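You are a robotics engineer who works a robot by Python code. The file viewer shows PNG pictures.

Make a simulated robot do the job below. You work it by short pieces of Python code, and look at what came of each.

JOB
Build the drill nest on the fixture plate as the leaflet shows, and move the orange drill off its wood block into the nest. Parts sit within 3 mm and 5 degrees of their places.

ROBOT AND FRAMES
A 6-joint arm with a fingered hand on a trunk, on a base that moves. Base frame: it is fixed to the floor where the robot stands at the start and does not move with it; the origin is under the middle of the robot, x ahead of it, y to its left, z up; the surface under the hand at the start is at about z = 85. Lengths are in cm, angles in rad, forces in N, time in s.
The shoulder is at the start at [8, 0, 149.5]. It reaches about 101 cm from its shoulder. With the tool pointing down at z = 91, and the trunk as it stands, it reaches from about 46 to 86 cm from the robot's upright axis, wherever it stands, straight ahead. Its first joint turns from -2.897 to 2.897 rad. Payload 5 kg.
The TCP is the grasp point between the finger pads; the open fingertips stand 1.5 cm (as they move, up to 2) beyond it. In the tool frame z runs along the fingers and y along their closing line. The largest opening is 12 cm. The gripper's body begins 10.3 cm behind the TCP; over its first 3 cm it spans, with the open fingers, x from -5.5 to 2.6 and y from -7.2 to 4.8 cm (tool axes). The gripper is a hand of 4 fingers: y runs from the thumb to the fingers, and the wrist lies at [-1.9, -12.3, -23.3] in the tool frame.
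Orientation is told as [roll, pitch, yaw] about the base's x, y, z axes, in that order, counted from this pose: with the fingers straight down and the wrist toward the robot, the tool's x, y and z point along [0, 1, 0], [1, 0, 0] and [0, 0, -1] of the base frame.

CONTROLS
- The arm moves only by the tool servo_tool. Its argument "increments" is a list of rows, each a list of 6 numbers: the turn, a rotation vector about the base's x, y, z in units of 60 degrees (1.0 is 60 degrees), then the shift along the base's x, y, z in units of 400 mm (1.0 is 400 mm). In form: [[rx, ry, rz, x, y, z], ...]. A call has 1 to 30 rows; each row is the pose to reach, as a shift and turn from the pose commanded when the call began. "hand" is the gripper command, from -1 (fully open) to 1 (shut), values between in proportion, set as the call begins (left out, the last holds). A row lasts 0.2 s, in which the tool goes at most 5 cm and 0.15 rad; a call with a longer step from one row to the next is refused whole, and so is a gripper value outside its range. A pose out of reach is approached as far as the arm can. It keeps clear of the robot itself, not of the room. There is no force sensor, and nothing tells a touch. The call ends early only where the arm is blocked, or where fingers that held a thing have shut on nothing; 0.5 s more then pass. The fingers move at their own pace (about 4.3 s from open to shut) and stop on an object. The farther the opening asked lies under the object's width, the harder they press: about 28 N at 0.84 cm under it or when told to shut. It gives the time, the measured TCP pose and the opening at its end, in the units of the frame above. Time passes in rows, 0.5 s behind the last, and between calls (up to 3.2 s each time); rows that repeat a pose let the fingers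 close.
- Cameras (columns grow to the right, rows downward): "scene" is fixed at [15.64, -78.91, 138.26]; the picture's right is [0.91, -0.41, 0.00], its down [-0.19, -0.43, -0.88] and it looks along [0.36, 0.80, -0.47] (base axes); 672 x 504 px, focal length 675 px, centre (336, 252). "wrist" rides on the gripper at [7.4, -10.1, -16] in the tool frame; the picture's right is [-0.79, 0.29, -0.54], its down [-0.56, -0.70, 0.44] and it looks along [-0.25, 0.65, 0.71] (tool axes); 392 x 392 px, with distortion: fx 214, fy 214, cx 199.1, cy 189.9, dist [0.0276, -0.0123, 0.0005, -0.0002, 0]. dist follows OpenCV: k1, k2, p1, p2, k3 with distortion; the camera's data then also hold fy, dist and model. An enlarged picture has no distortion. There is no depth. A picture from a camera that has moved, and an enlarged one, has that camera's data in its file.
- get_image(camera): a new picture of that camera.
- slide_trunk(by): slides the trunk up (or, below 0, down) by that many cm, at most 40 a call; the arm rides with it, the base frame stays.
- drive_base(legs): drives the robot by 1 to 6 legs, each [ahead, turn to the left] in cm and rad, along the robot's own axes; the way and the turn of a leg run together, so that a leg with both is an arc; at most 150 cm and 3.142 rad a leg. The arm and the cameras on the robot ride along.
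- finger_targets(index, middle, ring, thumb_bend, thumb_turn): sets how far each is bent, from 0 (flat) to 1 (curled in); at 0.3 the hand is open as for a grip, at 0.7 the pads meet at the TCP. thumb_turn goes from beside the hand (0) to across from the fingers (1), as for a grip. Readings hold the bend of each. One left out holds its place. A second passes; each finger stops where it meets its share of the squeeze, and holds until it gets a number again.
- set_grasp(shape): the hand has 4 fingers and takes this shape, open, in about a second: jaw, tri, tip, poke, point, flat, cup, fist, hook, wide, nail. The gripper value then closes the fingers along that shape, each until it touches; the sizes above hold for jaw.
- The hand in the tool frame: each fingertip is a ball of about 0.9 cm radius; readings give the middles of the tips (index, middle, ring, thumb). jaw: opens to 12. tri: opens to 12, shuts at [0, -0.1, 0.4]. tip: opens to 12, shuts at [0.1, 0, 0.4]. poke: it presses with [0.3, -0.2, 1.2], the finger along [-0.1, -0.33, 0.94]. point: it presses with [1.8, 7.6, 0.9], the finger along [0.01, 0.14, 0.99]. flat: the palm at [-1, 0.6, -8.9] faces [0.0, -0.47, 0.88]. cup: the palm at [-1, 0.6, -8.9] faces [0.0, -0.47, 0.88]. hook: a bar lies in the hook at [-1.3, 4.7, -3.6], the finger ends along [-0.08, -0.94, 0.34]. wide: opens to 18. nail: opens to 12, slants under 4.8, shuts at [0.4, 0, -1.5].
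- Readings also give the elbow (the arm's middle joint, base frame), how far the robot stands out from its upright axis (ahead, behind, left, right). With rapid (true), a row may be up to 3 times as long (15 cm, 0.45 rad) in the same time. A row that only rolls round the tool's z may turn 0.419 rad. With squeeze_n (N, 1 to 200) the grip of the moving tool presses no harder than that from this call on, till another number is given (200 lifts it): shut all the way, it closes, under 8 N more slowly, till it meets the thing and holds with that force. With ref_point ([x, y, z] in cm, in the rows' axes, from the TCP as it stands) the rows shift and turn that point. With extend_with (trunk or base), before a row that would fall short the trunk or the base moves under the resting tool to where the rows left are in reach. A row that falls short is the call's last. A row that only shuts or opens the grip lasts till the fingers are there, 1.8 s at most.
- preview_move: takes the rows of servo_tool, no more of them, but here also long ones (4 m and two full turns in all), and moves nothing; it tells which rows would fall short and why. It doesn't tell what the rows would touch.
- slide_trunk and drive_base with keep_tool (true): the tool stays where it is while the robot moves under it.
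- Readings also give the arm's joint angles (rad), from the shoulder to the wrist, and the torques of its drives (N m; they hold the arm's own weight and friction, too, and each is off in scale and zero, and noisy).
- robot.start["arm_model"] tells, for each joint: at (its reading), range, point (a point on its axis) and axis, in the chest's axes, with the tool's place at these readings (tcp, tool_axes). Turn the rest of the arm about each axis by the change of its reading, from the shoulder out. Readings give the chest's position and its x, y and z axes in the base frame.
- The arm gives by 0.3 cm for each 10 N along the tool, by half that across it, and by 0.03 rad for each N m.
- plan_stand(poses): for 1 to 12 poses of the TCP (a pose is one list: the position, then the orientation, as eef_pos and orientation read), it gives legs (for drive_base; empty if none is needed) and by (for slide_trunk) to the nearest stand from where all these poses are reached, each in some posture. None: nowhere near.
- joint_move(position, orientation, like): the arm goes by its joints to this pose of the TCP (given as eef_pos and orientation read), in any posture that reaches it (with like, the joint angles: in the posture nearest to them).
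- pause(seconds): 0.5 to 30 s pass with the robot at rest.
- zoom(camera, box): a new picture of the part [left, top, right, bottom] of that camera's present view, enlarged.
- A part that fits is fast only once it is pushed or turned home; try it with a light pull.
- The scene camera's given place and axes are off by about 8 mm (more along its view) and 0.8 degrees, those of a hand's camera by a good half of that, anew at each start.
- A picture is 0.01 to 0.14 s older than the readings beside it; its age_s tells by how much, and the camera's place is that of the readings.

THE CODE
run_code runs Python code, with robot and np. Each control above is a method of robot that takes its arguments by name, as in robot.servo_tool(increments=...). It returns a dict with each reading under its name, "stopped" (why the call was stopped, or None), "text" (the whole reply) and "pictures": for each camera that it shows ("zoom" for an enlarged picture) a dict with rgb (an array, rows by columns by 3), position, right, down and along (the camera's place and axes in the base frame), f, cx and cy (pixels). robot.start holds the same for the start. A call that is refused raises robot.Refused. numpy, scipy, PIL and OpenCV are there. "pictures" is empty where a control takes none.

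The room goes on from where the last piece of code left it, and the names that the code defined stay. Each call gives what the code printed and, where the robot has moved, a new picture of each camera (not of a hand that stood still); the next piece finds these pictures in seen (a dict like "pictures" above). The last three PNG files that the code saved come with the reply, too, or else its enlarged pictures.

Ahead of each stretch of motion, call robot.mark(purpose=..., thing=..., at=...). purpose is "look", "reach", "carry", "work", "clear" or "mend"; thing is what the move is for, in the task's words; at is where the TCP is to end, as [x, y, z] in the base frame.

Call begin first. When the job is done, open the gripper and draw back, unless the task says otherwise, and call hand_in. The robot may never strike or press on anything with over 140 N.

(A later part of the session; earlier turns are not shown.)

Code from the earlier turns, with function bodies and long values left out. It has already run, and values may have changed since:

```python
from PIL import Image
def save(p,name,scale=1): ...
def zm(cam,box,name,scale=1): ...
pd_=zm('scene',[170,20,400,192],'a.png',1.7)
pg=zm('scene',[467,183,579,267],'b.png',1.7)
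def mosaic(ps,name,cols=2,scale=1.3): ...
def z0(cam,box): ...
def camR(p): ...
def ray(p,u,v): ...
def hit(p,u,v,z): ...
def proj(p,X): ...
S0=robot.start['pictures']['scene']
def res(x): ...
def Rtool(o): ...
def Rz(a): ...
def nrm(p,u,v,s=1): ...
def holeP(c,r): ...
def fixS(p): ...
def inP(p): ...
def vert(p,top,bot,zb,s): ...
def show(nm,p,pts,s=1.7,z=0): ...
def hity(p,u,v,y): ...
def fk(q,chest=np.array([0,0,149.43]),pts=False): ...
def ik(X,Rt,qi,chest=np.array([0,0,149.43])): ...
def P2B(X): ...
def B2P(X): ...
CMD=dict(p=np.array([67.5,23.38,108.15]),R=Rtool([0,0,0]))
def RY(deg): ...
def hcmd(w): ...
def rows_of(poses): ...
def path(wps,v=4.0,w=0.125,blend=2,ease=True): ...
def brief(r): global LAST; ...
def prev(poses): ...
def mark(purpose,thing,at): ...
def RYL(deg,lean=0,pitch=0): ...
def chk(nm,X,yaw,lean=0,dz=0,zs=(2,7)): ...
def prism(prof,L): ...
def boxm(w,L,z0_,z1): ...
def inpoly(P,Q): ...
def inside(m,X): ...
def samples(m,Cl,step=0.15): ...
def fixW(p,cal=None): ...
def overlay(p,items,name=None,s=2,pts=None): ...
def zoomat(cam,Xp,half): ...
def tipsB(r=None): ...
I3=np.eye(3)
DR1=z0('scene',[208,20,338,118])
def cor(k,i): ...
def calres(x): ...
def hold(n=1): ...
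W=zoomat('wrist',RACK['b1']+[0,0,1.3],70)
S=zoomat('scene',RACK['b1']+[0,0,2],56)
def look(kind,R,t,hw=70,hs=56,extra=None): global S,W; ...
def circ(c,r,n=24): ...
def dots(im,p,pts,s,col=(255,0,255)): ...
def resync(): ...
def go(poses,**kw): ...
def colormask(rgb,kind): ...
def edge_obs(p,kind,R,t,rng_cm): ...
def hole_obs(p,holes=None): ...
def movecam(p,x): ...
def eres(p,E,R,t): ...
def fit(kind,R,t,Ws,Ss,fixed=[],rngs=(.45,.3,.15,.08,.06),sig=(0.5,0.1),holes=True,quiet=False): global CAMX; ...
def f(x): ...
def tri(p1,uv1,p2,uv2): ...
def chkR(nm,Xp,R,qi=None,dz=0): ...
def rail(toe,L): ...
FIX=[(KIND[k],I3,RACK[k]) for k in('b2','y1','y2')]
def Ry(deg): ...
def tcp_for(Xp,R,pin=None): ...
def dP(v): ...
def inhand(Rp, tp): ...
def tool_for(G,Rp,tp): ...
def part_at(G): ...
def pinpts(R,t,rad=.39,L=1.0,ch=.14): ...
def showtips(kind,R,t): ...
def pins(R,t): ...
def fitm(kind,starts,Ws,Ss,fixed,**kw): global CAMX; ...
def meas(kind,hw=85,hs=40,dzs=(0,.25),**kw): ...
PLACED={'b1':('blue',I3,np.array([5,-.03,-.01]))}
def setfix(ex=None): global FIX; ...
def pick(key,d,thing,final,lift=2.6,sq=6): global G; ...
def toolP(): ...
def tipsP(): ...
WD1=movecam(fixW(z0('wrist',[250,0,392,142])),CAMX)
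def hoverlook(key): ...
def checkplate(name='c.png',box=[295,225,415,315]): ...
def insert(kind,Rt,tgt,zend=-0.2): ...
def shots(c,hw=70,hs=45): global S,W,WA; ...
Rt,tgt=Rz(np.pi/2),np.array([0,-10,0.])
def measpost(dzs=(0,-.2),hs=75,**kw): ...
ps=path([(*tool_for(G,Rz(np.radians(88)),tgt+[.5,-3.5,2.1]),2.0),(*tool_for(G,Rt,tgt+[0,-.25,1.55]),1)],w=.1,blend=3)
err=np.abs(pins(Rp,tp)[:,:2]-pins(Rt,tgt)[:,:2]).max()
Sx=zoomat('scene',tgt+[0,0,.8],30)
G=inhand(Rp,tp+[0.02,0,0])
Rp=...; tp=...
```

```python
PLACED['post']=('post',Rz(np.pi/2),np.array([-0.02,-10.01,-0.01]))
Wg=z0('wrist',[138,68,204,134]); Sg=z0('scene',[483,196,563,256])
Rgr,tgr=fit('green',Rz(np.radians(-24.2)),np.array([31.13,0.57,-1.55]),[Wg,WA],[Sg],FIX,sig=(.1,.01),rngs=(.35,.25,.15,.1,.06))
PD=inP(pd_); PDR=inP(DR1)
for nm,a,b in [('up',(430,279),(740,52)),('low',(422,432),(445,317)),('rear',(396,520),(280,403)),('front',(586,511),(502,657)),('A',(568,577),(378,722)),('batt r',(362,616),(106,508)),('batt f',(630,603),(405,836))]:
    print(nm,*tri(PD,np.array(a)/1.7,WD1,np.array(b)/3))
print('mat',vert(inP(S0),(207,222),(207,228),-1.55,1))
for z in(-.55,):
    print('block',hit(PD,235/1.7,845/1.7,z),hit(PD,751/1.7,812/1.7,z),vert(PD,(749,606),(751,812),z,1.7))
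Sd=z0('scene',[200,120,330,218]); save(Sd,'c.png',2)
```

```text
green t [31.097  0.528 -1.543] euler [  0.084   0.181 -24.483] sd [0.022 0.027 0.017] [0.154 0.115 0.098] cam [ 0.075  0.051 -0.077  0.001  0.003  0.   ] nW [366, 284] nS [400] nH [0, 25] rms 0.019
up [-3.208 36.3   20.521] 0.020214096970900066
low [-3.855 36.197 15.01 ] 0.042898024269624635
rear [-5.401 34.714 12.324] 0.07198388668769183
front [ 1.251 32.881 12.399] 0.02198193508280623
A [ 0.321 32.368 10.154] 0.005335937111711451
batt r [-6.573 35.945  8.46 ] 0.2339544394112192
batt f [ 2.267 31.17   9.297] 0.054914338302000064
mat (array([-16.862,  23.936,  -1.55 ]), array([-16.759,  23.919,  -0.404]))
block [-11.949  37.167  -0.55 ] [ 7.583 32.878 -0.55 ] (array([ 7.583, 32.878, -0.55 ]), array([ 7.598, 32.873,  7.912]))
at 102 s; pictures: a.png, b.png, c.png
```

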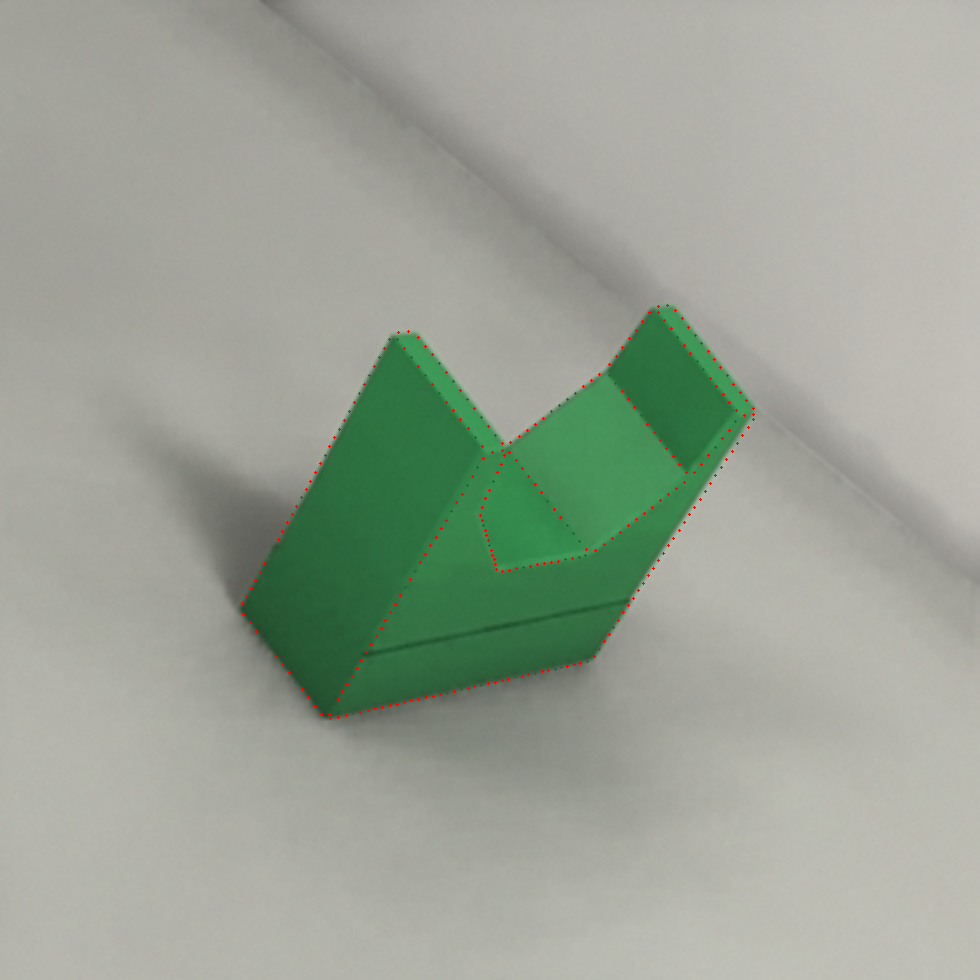

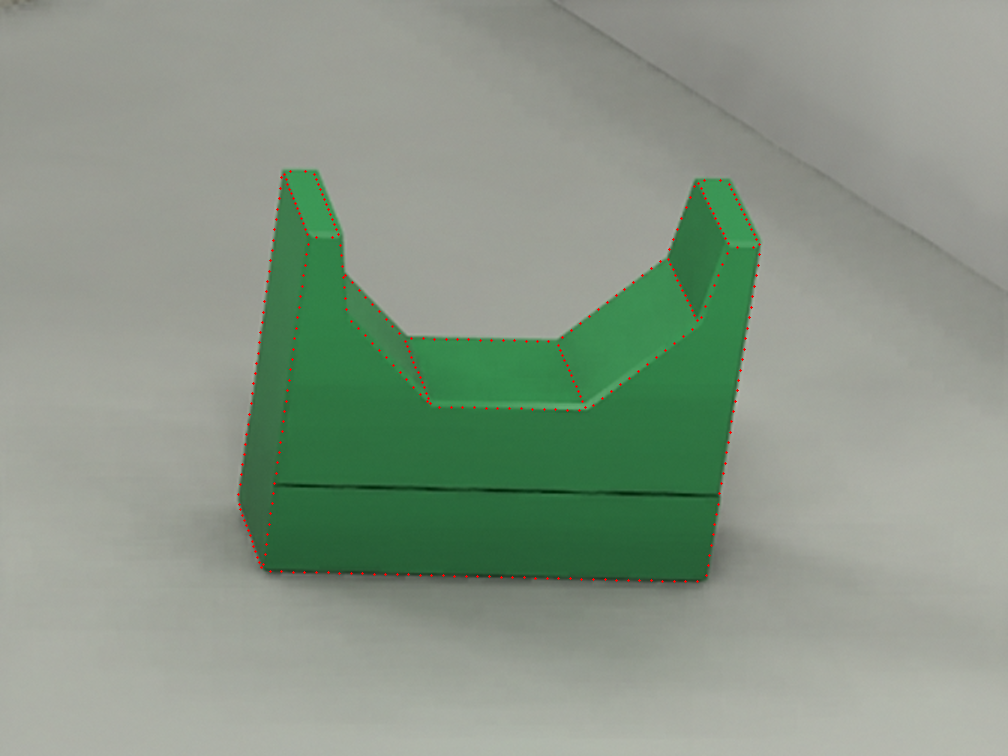

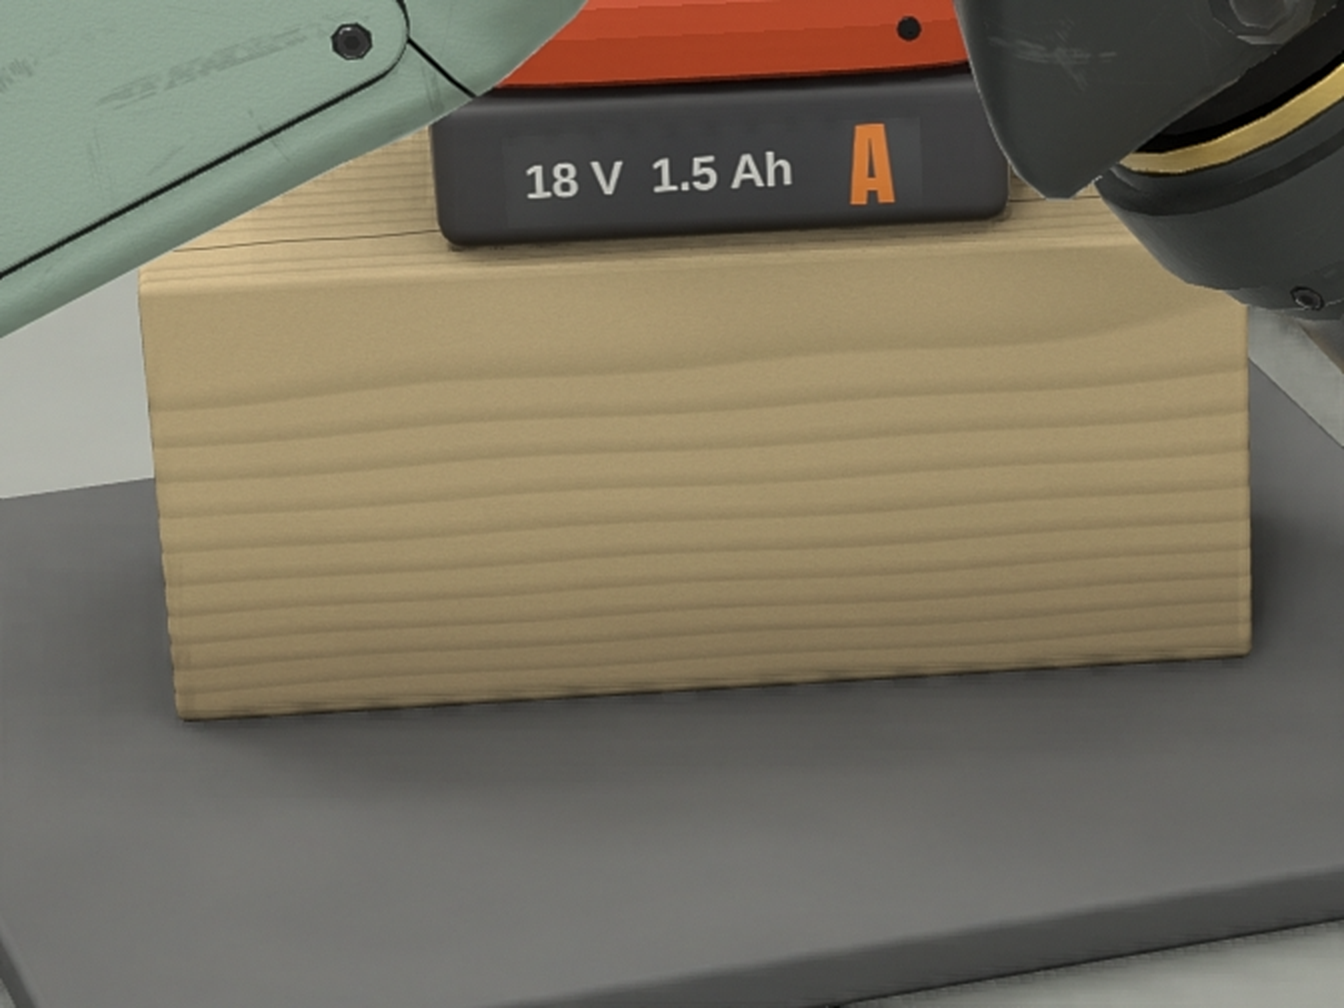

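```python
for dz in(0,-4): 
    for pt_ in (0,): chkR('green dz%d'%dz,[31.1,.5,2.6],RYL(-24.5,0,pt_),dz=dz)
chkR('green lean',[31.1,.5,2.6],RYL(-24.5,10))
chkR('green place',[0,-10,15.7],RYL(0));chkR('green place hi',[0,-10,19],RYL(0))
for dz in(0,6):
    for ln in(0,-15,15):
        for pc in (0,15,30):
            chkR('drill dz%d lean%d pitch%d'%(dz,ln,pc),[-1.5,39,26],RYL(76,ln,pc),qi=[-.4,.4,0,1.7,.3,-1.7,-.6],dz=dz)
print(RYL(0,0,15))
chkR('drill place',[0,0,16.3],RYL(0));chkR('drill place',[0,0,24],RYL(0))
print(B2P([[102.9,40.25,85],[98.46,-19.9,85]]),hit(inP(pg),1142/1.7,470/1.7,-1.55),hit(inP(pg),405/1.7,2/1.7,-1.55))
```

```text
green dz0 [-0.06   0.874  0.     0.395 -0.468 -0.75   0.797] 0.0 elbow [ 41.629   2.009 126.377] wrist [ 72.864   3.88  112.567]
green dz-4 [-0.06   0.784  0.     0.697 -0.389 -0.944  0.679] 0.0 elbow [ 39.421   1.878 119.451] wrist [ 72.864   3.881 112.567]
green lean [-0.005  0.745  0.     0.632 -0.233 -0.74   0.66 ] 0.0 elbow [ 38.426   0.148 122.231] wrist [ 71.023   0.311 111.875]
green place [ 0.306  0.016  0.     2.18   0.154 -1.567 -0.208] 0.0 elbow [ 12.306  -1.365 108.902] wrist [ 40.735 -10.341 125.668]
green place hi [ 0.306  0.064  0.     2.238  0.154 -1.671 -0.192] 0.0 elbow [ 14.143  -1.945 109.163] wrist [ 40.735 -10.341 128.968]
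drill dz0 lean0 pitch0 [-0.559  0.536  0.     1.753  0.415 -1.756 -0.529] 0.0 elbow [ 28.444  12.775 116.521] wrist [ 52.304  27.685 135.969]
drill dz0 lean0 pitch15 [-0.633  0.671  0.     1.576  0.242 -1.926 -0.523] 0.0 elbow [ 30.855  16.763 120.079] wrist [ 54.168  33.86  138.356]
drill dz0 lean0 pitch30 [-0.698  0.805  0.     1.319  0.075 -2.007 -0.543] 0.62 elbow [ 32.526  20.573 124.113] wrist [ 56.242  40.465 138.663]
drill dz0 lean-15 pitch0 [-0.653  0.457  0.     1.887  0.186 -1.674 -0.629] 0.0 elbow [ 25.006  13.018 114.716] wrist [ 46.466  29.447 135.677]
drill dz0 lean-15 pitch15 [-0.733  0.589  0.     1.724 -0.012 -1.852 -0.602] 0.0 elbow [ 27.193  17.292 117.855] wrist [ 47.738  35.801 137.983]
drill dz0 lean-15 pitch30 [-0.795  0.72   0.     1.487 -0.187 -1.969 -0.592] 0.0 elbow [ 28.824  21.249 121.501] wrist [ 49.559  42.405 138.598]
drill dz0 lean15 pitch0 [-0.479  0.605  0.     1.579  0.631 -1.795 -0.442] 0.0 elbow [ 31.376  12.133 118.272] wrist [ 58.015  25.961 134.672]
drill dz0 lean15 pitch15 [-0.547  0.748  0.     1.378  0.48  -1.951 -0.459] 0.0 elbow [ 34.068  15.877 122.343] wrist [ 60.47   31.958 136.978]
drill dz0 lean15 pitch30 [-0.612  0.911  0.     1.055  0.32  -2.007 -0.517] 0.82 elbow [ 36.255  19.831 127.638] wrist [ 63.15   38.706 137.137]
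drill dz6 lean0 pitch0 [-0.559  0.461  0.     1.682  0.408 -1.623 -0.588] 0.0 elbow [ 26.3    11.435 120.816] wrist [ 52.304  27.685 135.969]
drill dz6 lean0 pitch15 [-0.633  0.599  0.     1.514  0.233 -1.795 -0.556] 0.0 elbow [ 29.09   15.468 124.119] wrist [ 54.167  33.86  138.356]
drill dz6 lean0 pitch30 [-0.698  0.744  0.     1.261  0.071 -1.902 -0.553] 0.0 elbow [ 31.286  19.548 128.21 ] wrist [ 56.146  40.417 138.993]
drill dz6 lean-15 pitch0 [-0.653  0.376  0.     1.814  0.185 -1.523 -0.657] 0.0 elbow [ 22.712  11.263 119.096] wrist [ 46.466  29.447 135.677]
drill dz6 lean-15 pitch15 [-0.733  0.511  0.     1.661 -0.011 -1.711 -0.6  ] 0.0 elbow [ 25.298  15.584 121.935] wrist [ 47.738  35.801 137.983]
drill dz6 lean-15 pitch30 [-0.795  0.652  0.     1.424 -0.178 -1.839 -0.566] 0.0 elbow [ 27.434  19.83  125.533] wrist [ 49.559  42.405 138.598]
drill dz6 lean15 pitch0 [-0.479  0.542  0.     1.5    0.617 -1.679 -0.526] 0.0 elbow [ 29.586  11.204 122.678] wrist [ 58.015  25.961 134.672]
drill dz6 lean15 pitch15 [-0.547  0.689  0.     1.304  0.46  -1.832 -0.522] 0.0 elbow [ 32.642  15.009 126.578] wrist [ 60.47   31.958 136.979]
drill dz6 lean15 pitch30 [-0.614  0.85   0.     1.011  0.299 -1.911 -0.555] 0.0 elbow [ 35.08   19.077 131.581] wrist [ 62.607  38.467 137.594]
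[[ 0.049  0.965 -0.259]
 [ 0.999 -0.047  0.013]
 [ 0.    -0.259 -0.966]]
drill place [ 0.01  -0.001  0.     2.221 -0.023 -1.574  0.03 ] 0.0 elbow [ 11.799  -0.044 108.829] wrist [ 41.221  -0.354 126.267]
drill place [ 0.01   0.131  0.     2.343 -0.024 -1.828  0.024] 0.0 elbow [ 17.133  -0.1   109.687] wrist [ 41.221  -0.354 133.967]
[[ 47.333  41.617  -1.664]
 [ 45.828 -18.678  -1.664]] [42.671 -0.116 -1.55 ] [42.629 21.516 -1.55 ]
at 102 s; pictures: none, as the robot has not moved
```

```python
mark('clear','post',CMD['p']+[0,0,4])
go(hold(1),hand=hcmd(4.6))
Rg=RYL(-24.4,8,-0.8); Xg=tgr+[0,0,3.7]
mark('reach','green cradle',tcp_for(Xg,Rg))
ps=path([(CMD['p']+[0,0,4.2],CMD['R'],1.4),(CMD['p']+[8,3,4.6],RYL(-6,2),3.5),(tcp_for(Xg+[-.5,-.2,4.3],Rg),Rg,3.8),(tcp_for(Xg+[0,0,1.9],Rg),Rg,.9)],blend=2); prev(ps)
go(ps,hand=hcmd(7.6))
shots(tgr+[0,0,3.5],hw=70,hs=45)
Rp,tp=fit('green',Rgr,tgr,[W],[S],[],sig=(.03,.004),rngs=(.45,.35,.25,.15,.1,.06))
print('tips in part frame',(tipsP()[[0,3]]-tp)@Rp, (B2P(tipsB())[[0,3]]-tp)@Rp); showtips('green',Rp,tp); checkplate(box=[290,205,440,317]);
```

```text
t 103.4 stopped None pos [53.1, -9.15, 97.07] cmd [52.976 -9.028 97.171] ori [0.006, -0.027, -0.061] rot err [-0.001  0.003  0.002] gap 4.56
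  tips [[-0.02, 3.08, 0.45], [-1.14, -0.48, -5.62], [-3.33, -0.77, -6.57], [0.02, -3.29, 0.41]] bend [0.55, 0.93, 0.95, 0.56, 1.0]
  q [0.316, -0.059, 0.0, 2.084, 0.164, -1.372, -0.23] tau [-0.89, 9.73, 0.68, 11.59, 0.79, 1.21, -0.24] chest [-0.07, -0.01, 149.53] fk [53.025 -9.226 97.141]
17 every row is in reach
fingertips at the last pose, as now bent (base frame): [[87.5, -1.6, 90.8], [83.3, -1.7, 96.6], [82.0, -3.6, 97.3], [81.8, 1.3, 90.8]]
t 107.2 stopped None pos [84.72, -0.29, 91.07] cmd [84.637 -0.073 91.184] ori [0.137, -0.014, -0.472] rot err [-0.002  0.001  0.004] gap 7.71
  tips [[0.02, 4.74, 0.39], [-1.15, -0.41, -5.65], [-3.33, -0.77, -6.57], [0.0, -4.85, 0.39]] bend [0.44, 0.93, 0.95, 0.45, 1.0]
  q [-0.016, 0.723, 0.0, 0.735, -0.26, -0.826, 0.648] tau [-1.15, 26.6, 0.54, 11.96, -0.05, 1.28, -0.21] chest [-0.05, -0.02, 149.53] fk [84.742 -0.123 91.275]
green t [31.093  0.526 -1.533] euler [  0.202   0.283 -24.347] sd [0.017 0.021 0.014] [0.152 0.123 0.158] cam [-0.001  0.172  0.017  0.    -0.002 -0.002] nW [312] nS [398] nH [0] rms 0.017
tips in part frame [[ 4.849 -0.034  5.83 ]
 [-4.739 -0.067  5.651]] [[ 4.894 -0.129  5.64 ]
 [-4.695 -0.165  5.469]]
at 107 s; pictures: scene, wrist, a.png, b.png, c.png
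```

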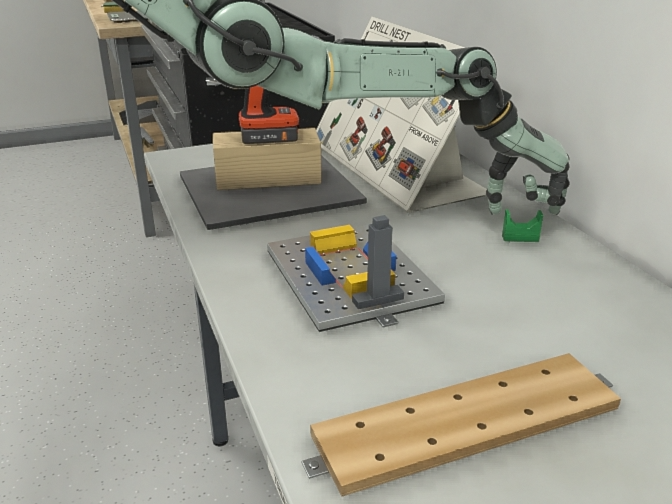

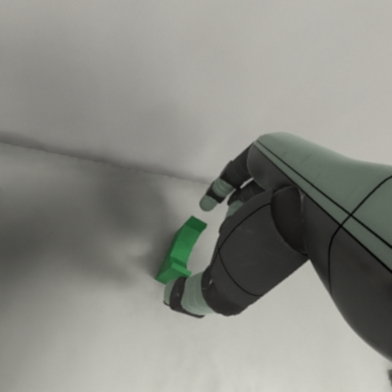

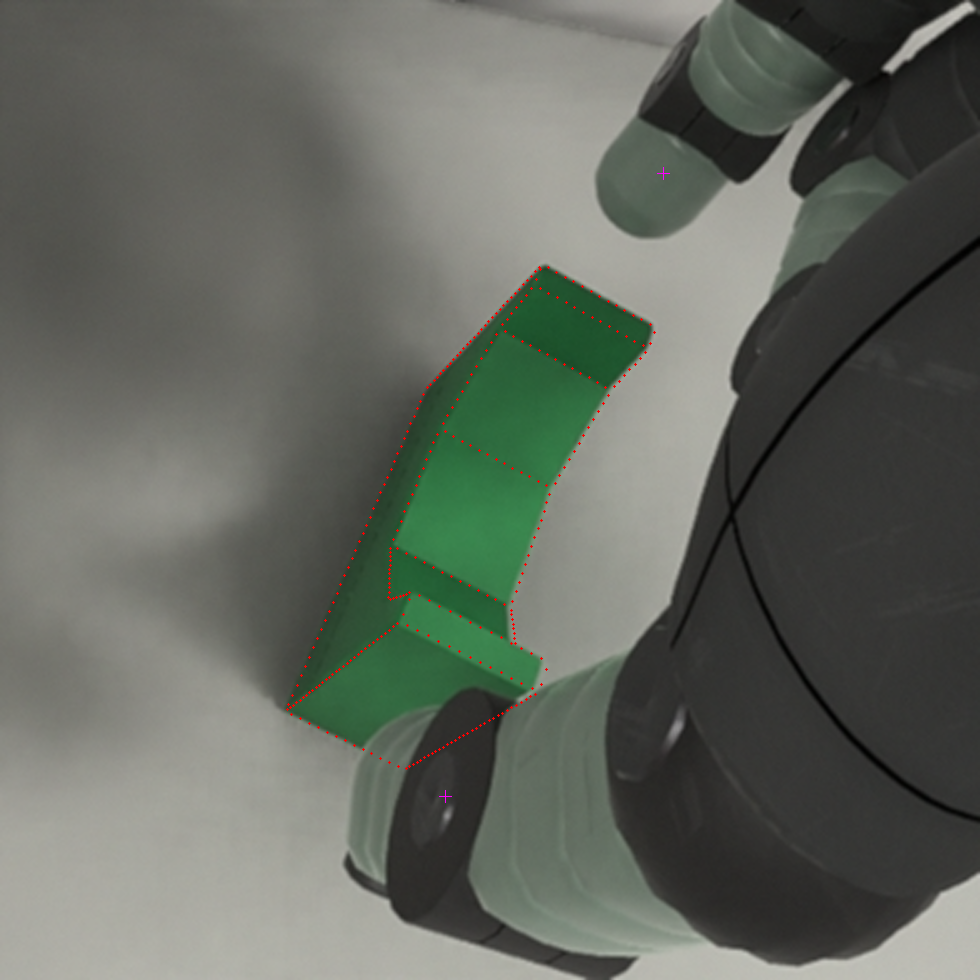

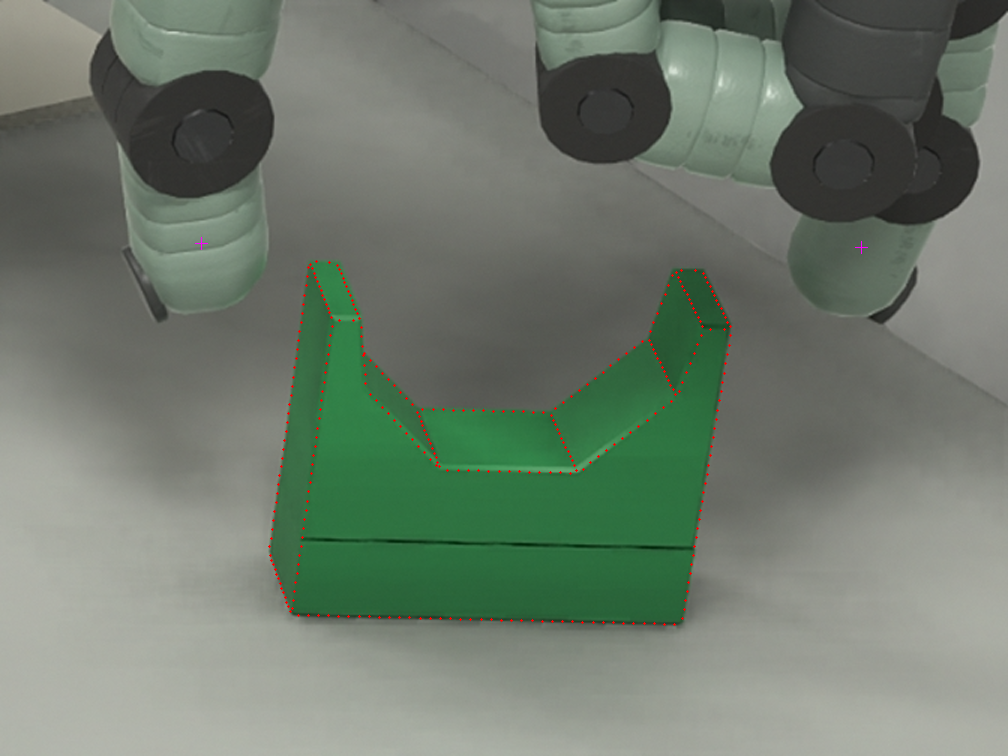

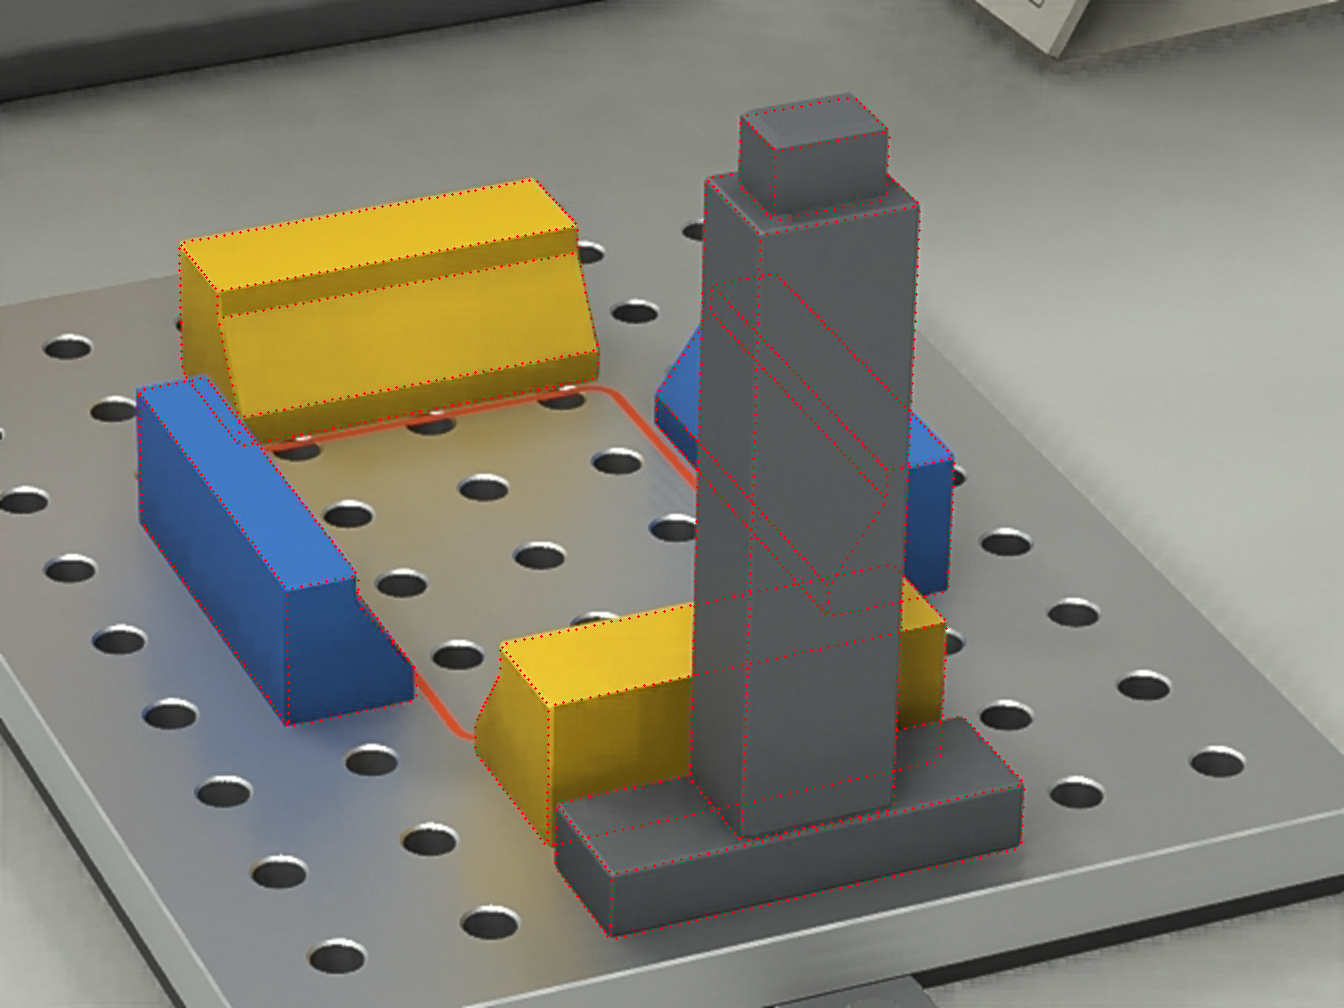

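```python
go(path([(CMD['p']+dP([0,0.05,-1.95]),RYL(-24.4,8,-0.5))],v=0.8,blend=1.5))
go(hold(1),hand=hcmd(4.5),squeeze_n=6)
shots(tgr+[0,0,3],hw=70,hs=45)
Rp,tp=fit('green',Rgr,tgr,[W],[S],[],sig=(.1,.01),rngs=(.35,.25,.15,.1,.06))
tt=(tipsP()[[0,3]]-tp)@Rp; print('tips in part frame',tt); showtips('green',Rp,tp)
assert 5.1<LAST['finger_gap']<5.9 and np.abs(tt[:,1]).max()<.35 and np.abs(tt[:,2]-3.7).max()<.4
G=inhand(Rp,tp); Rt,tgt=I3,np.array([-0.02,-10.01,11.55])
mark('carry','green cradle',tool_for(G,Rt,tgt)[0])
ps=path([(CMD['p']+[0,0,2],CMD['R'],.9),(*tool_for(G,Rz(np.radians(-3)),tgt+[7,2.3,2.6]),2.4),(*tool_for(G,Rt,tgt+[.3,.2,2.6]),2),(*tool_for(G,Rt,tgt+[0,0.1,1.8]),.6)],w=.1,blend=3); prev(ps)
```

```text
t 108.4 stopped None pos [84.67, -0.21, 89.35] cmd [84.639 -0.023 89.234] ori [0.137, -0.014, -0.472] rot err [-0.005 -0.004  0.004] gap 7.71
  tips [[0.02, 4.74, 0.39], [-1.15, -0.41, -5.65], [-3.33, -0.77, -6.57], [0.0, -4.85, 0.39]] bend [0.44, 0.93, 0.95, 0.45, 1.0]
  q [-0.016, 0.745, 0.0, 0.635, -0.281, -0.752, 0.677] tau [-0.9, 26.68, 0.53, 11.84, 0.03, 1.22, -0.23] chest [-0.07, -0.01, 149.53] fk [84.624 -0.137 89.349]
t 109.7 stopped None pos [84.69, -0.2, 89.32] cmd [84.639 -0.023 89.234] ori [0.137, -0.014, -0.472] rot err [-0.005 -0.004  0.004] gap 5.46
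  tips [[0.04, 3.56, 0.42], [-1.09, -0.41, -6.28], [-3.29, -0.87, -7.19], [0.02, -3.68, 0.33]] bend [0.51, 0.97, 0.99, 0.52, 1.0]
  q [-0.016, 0.745, 0.0, 0.634, -0.283, -0.75, 0.677] tau [-0.66, 27.1, 0.64, 11.47, 0.01, 1.19, -0.24] chest [-0.05, -0.01, 149.53] fk [84.637 -0.166 89.331]
green t [31.171  0.568 -1.49 ] euler [  0.317   0.289 -24.55 ] sd [0.044 0.055 0.034] [0.206 0.159 0.19 ] cam [ 0.027  0.063  0.115  0.002 -0.002  0.001] nW [301] nS [363] nH [0] rms 0.016
tips in part frame [[ 3.596  0.033  3.963]
 [-3.643 -0.065  3.914]]
23 every row is in reach
fingertips at the last pose, as now bent (base frame): [[56.6, -9.3, 103.7], [52.5, -11.1, 110.2], [51.9, -13.4, 110.8], [49.3, -9.0, 103.7]]
at 110 s; pictures: scene, wrist, a.png, b.png
```

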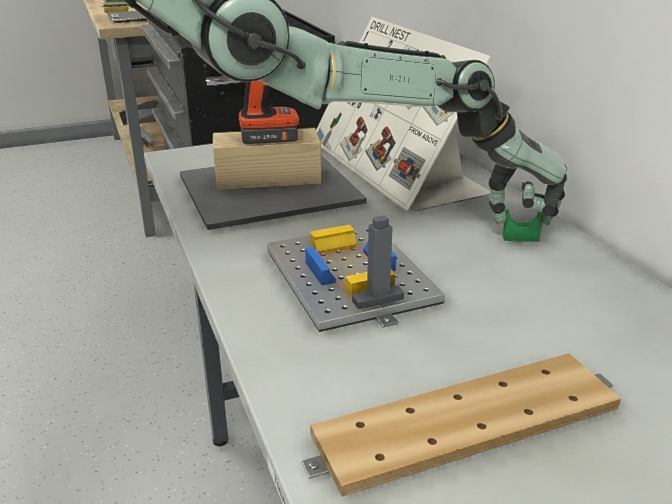

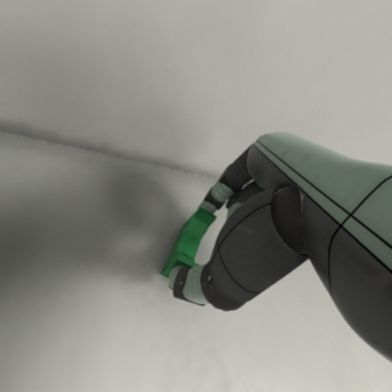

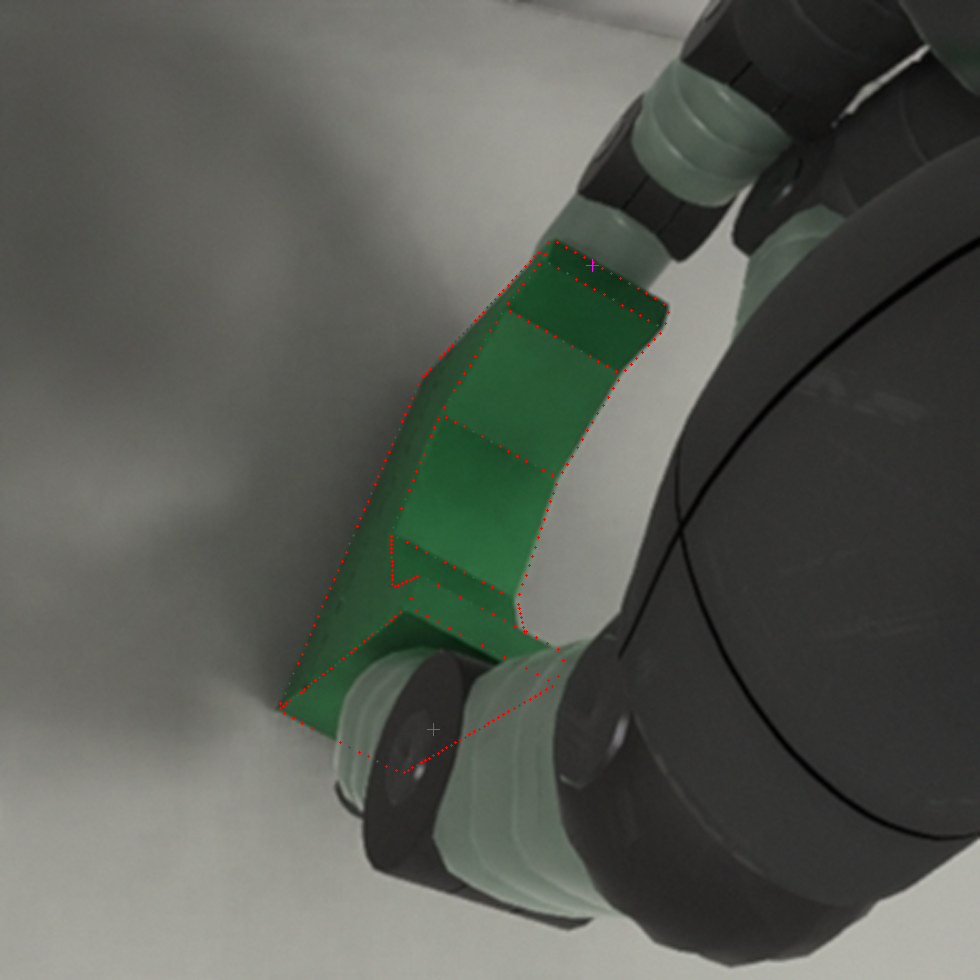

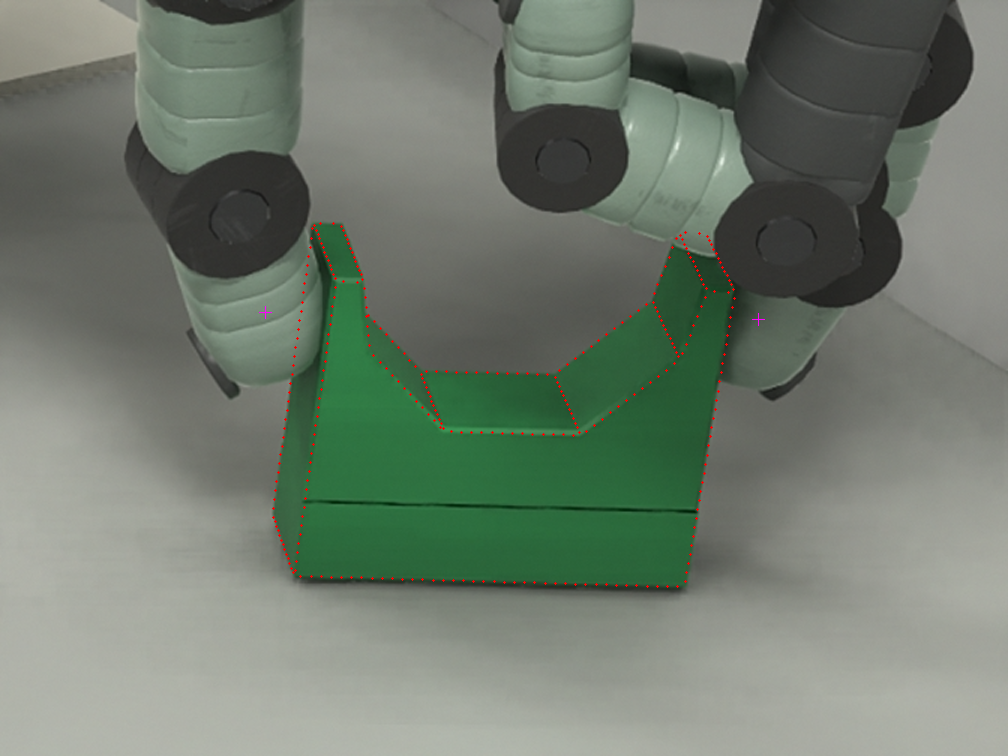

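```python
go(ps)
FIX=list(PLACED.values())
def measgreen(dzs=(0,.15,-.15),hs=42):
    global WA
    Rp,tp=part_at(G); shots(tp+Rp@[0,0,1.3],hw=75,hs=hs); WA=z0('wrist',[0,110,282,392])
    Rp,tp=fitm('green',[(Rp,tp+[0,0,d]) for d in dzs],[W,WA],[S],FIX); print('rel',tp-tgt,'tips in part',((tipsP()[[0,3]]-tp)@Rp).ravel())
    overlay(inP(S),[('green',Rp,tp),PLACED['post']],'b.png',1.5); return Rp,tp
Rp,tp=measgreen()
```

```text
t 114.5 stopped None pos [52.81, -9.19, 104.19] cmd [ 52.989  -8.991 104.073] ori [0.137, -0.013, -0.051] rot err [ 0.002  0.001 -0.004] gap 5.42
  tips [[0.04, 3.56, 0.42], [-1.11, -0.3, -7.01], [-3.29, -0.51, -7.82], [-0.03, -3.68, 0.33]] bend [0.52, 1.0, 1.0, 0.52, 1.0]
  q [0.401, 0.044, 0.0, 2.187, 0.319, -1.625, -0.188] tau [-0.42, 11.37, 0.44, 10.45, 1.0, 1.24, -0.29] chest [-0.07, 0.0, 149.53] fk [ 52.966  -9.15  104.185]
  start [-0.02 -9.91 13.35] -> [ -0.108 -10.055  13.326] 475
  start [-0.02 -9.91 13.5 ] -> [ -0.109 -10.054  13.327] 474
  start [-0.02 -9.91 13.2 ] -> [ -0.108 -10.055  13.327] 475
green t [ -0.109 -10.056  13.327] euler [ 0.17  -0.322  0.102] sd [0.01  0.011 0.008] [0.134 0.119 0.1  ] cam [ 0.144 -0.016  0.101  0.002  0.002 -0.001] nW [320, 290] nS [357] nH [6, 36] rms 0.018
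rel [-0.089 -0.046  1.777] tips in part [ 3.648  0.043  3.875 -3.592 -0.019  3.851]
at 114 s; pictures: scene, wrist, a.png, b.png
```

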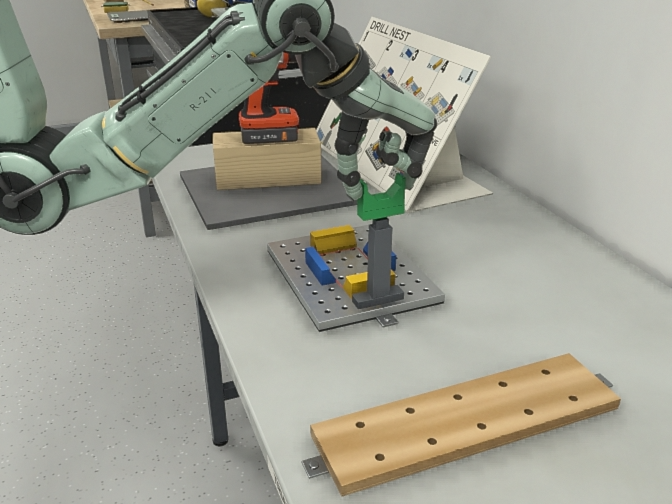

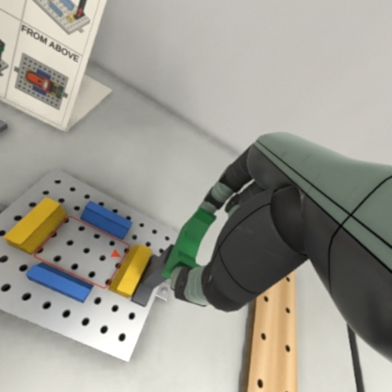

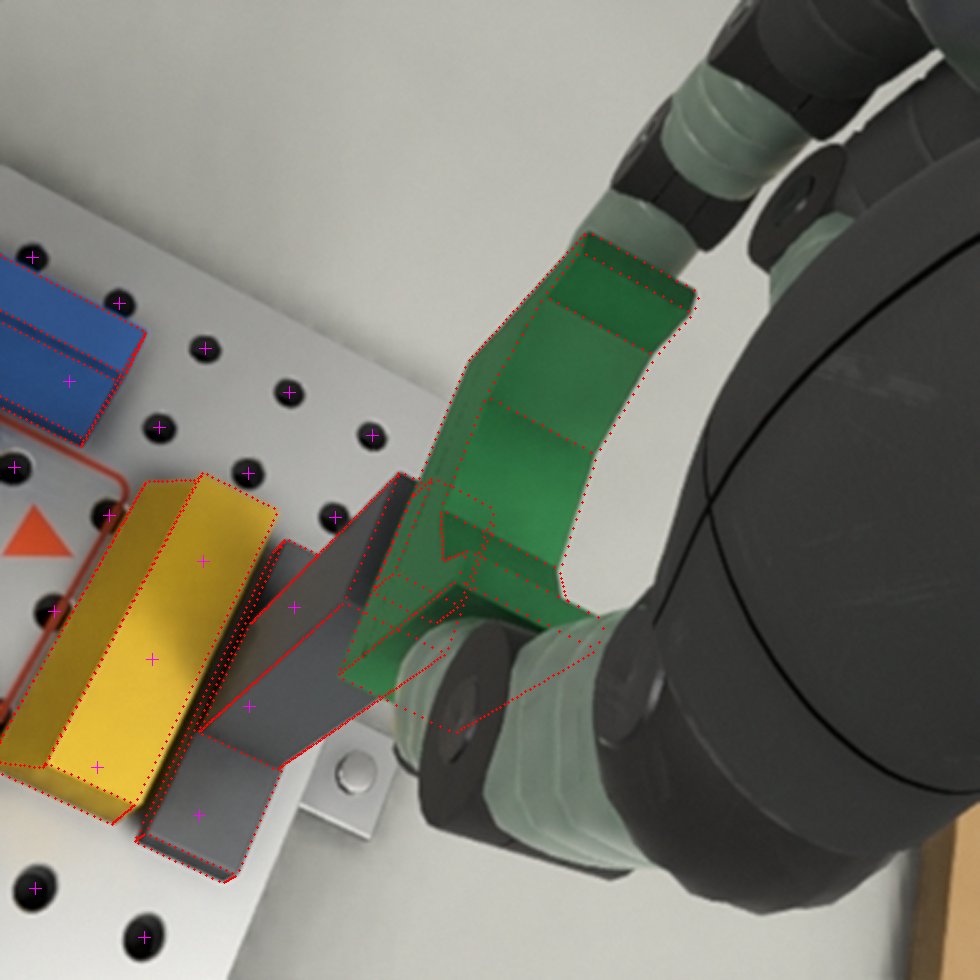

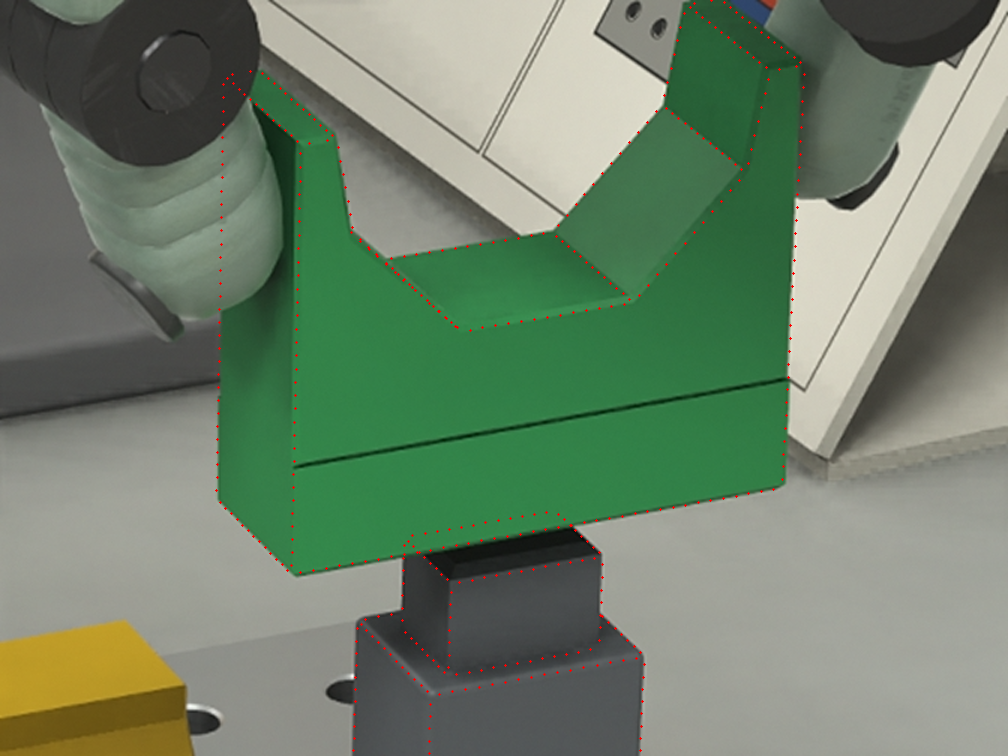

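```python
G=inhand(Rp,tp)
go(path([(*tool_for(G,Rt,tgt+[0,0,1.4]),0.25),(*tool_for(G,Rt,tgt+[0,0,.7]),0.25)],blend=1))
Rp,tp=measgreen(dzs=(0,.15,.4))
if tp[2]-tgt[2]<0.92 and np.abs(tp[:2]-tgt[:2]).max()<.18:
    go(path([(CMD['p']+[0,0,tgt[2]-tp[2]-.14],CMD['R'],0.3)],blend=1))
    Rp,tp=measgreen(dzs=(.1,.25))
```

```text
t 115.9 stopped None pos [53.04, -9.26, 103.04] cmd [ 53.066  -8.972 102.996] ori [0.137, -0.013, -0.051] rot err [-0.003  0.004 -0.002] gap 5.34
  tips [[0.04, 3.56, 0.42], [-1.11, -0.3, -7.01], [-3.29, -0.51, -7.82], [-0.16, -3.69, 0.44]] bend [0.52, 1.0, 1.0, 0.53, 1.0]
  q [0.4, 0.033, 0.0, 2.161, 0.318, -1.59, -0.199] tau [-0.69, 10.95, 0.52, 10.64, 1.01, 1.32, -0.23] chest [-0.07, -0.02, 149.53] fk [ 53.147  -9.191 103.027]
  start [ -0.02 -10.01  12.25] -> [  0.061 -10.025  12.164] 461
  start [ -0.02 -10.01  12.4 ] -> [  0.06  -10.025  12.164] 461
  start [ -0.02 -10.01  12.65] -> [  0.061 -10.026  12.165] 461
green t [  0.061 -10.025  12.164] euler [-0.557  0.202 -0.502] sd [0.01  0.011 0.008] [0.131 0.131 0.098] cam [ 0.205  0.038  0.056  0.002  0.002 -0.003] nW [311, 286] nS [354] nH [6, 35] rms 0.019
rel [ 0.081 -0.015  0.614] tips in part [ 3.665  0.046  3.845 -3.584 -0.199  3.797]
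t 117.0 stopped None pos [53.18, -9.21, 102.46] cmd [ 53.066  -8.972 102.242] ori [0.139, -0.011, -0.051] rot err [-0.001  0.006 -0.002] gap 5.34
  tips [[0.04, 3.56, 0.42], [-1.11, -0.3, -7.01], [-3.29, -0.51, -7.82], [-0.16, -3.69, 0.44]] bend [0.52, 1.0, 1.0, 0.53, 1.0]
  q [0.398, 0.026, 0.0, 2.15, 0.316, -1.576, -0.202] tau [-0.2, 9.33, 0.72, 9.46, 0.87, 1.02, -0.35] chest [-0.1, -0.01, 149.54] fk [ 53.101  -9.117 102.417]
  start [ -0.02  -10.01   11.596] -> [-0.014 -9.984 11.68 ] 473
  start [ -0.02  -10.01   11.746] -> [-0.015 -9.983 11.68 ] 472
green t [-0.013 -9.981 11.679] euler [ 0.262  0.318 -0.558] sd [0.01  0.011 0.008] [0.131 0.12  0.098] cam [ 0.136  0.076  0.208  0.002  0.002 -0.001] nW [322, 290] nS [348] nH [6, 33] rms 0.019
rel [0.007 0.029 0.129] tips in part [ 3.651  0.055  3.856 -3.596 -0.195  3.714]
at 117 s; pictures: scene, wrist, a.png, b.png
```

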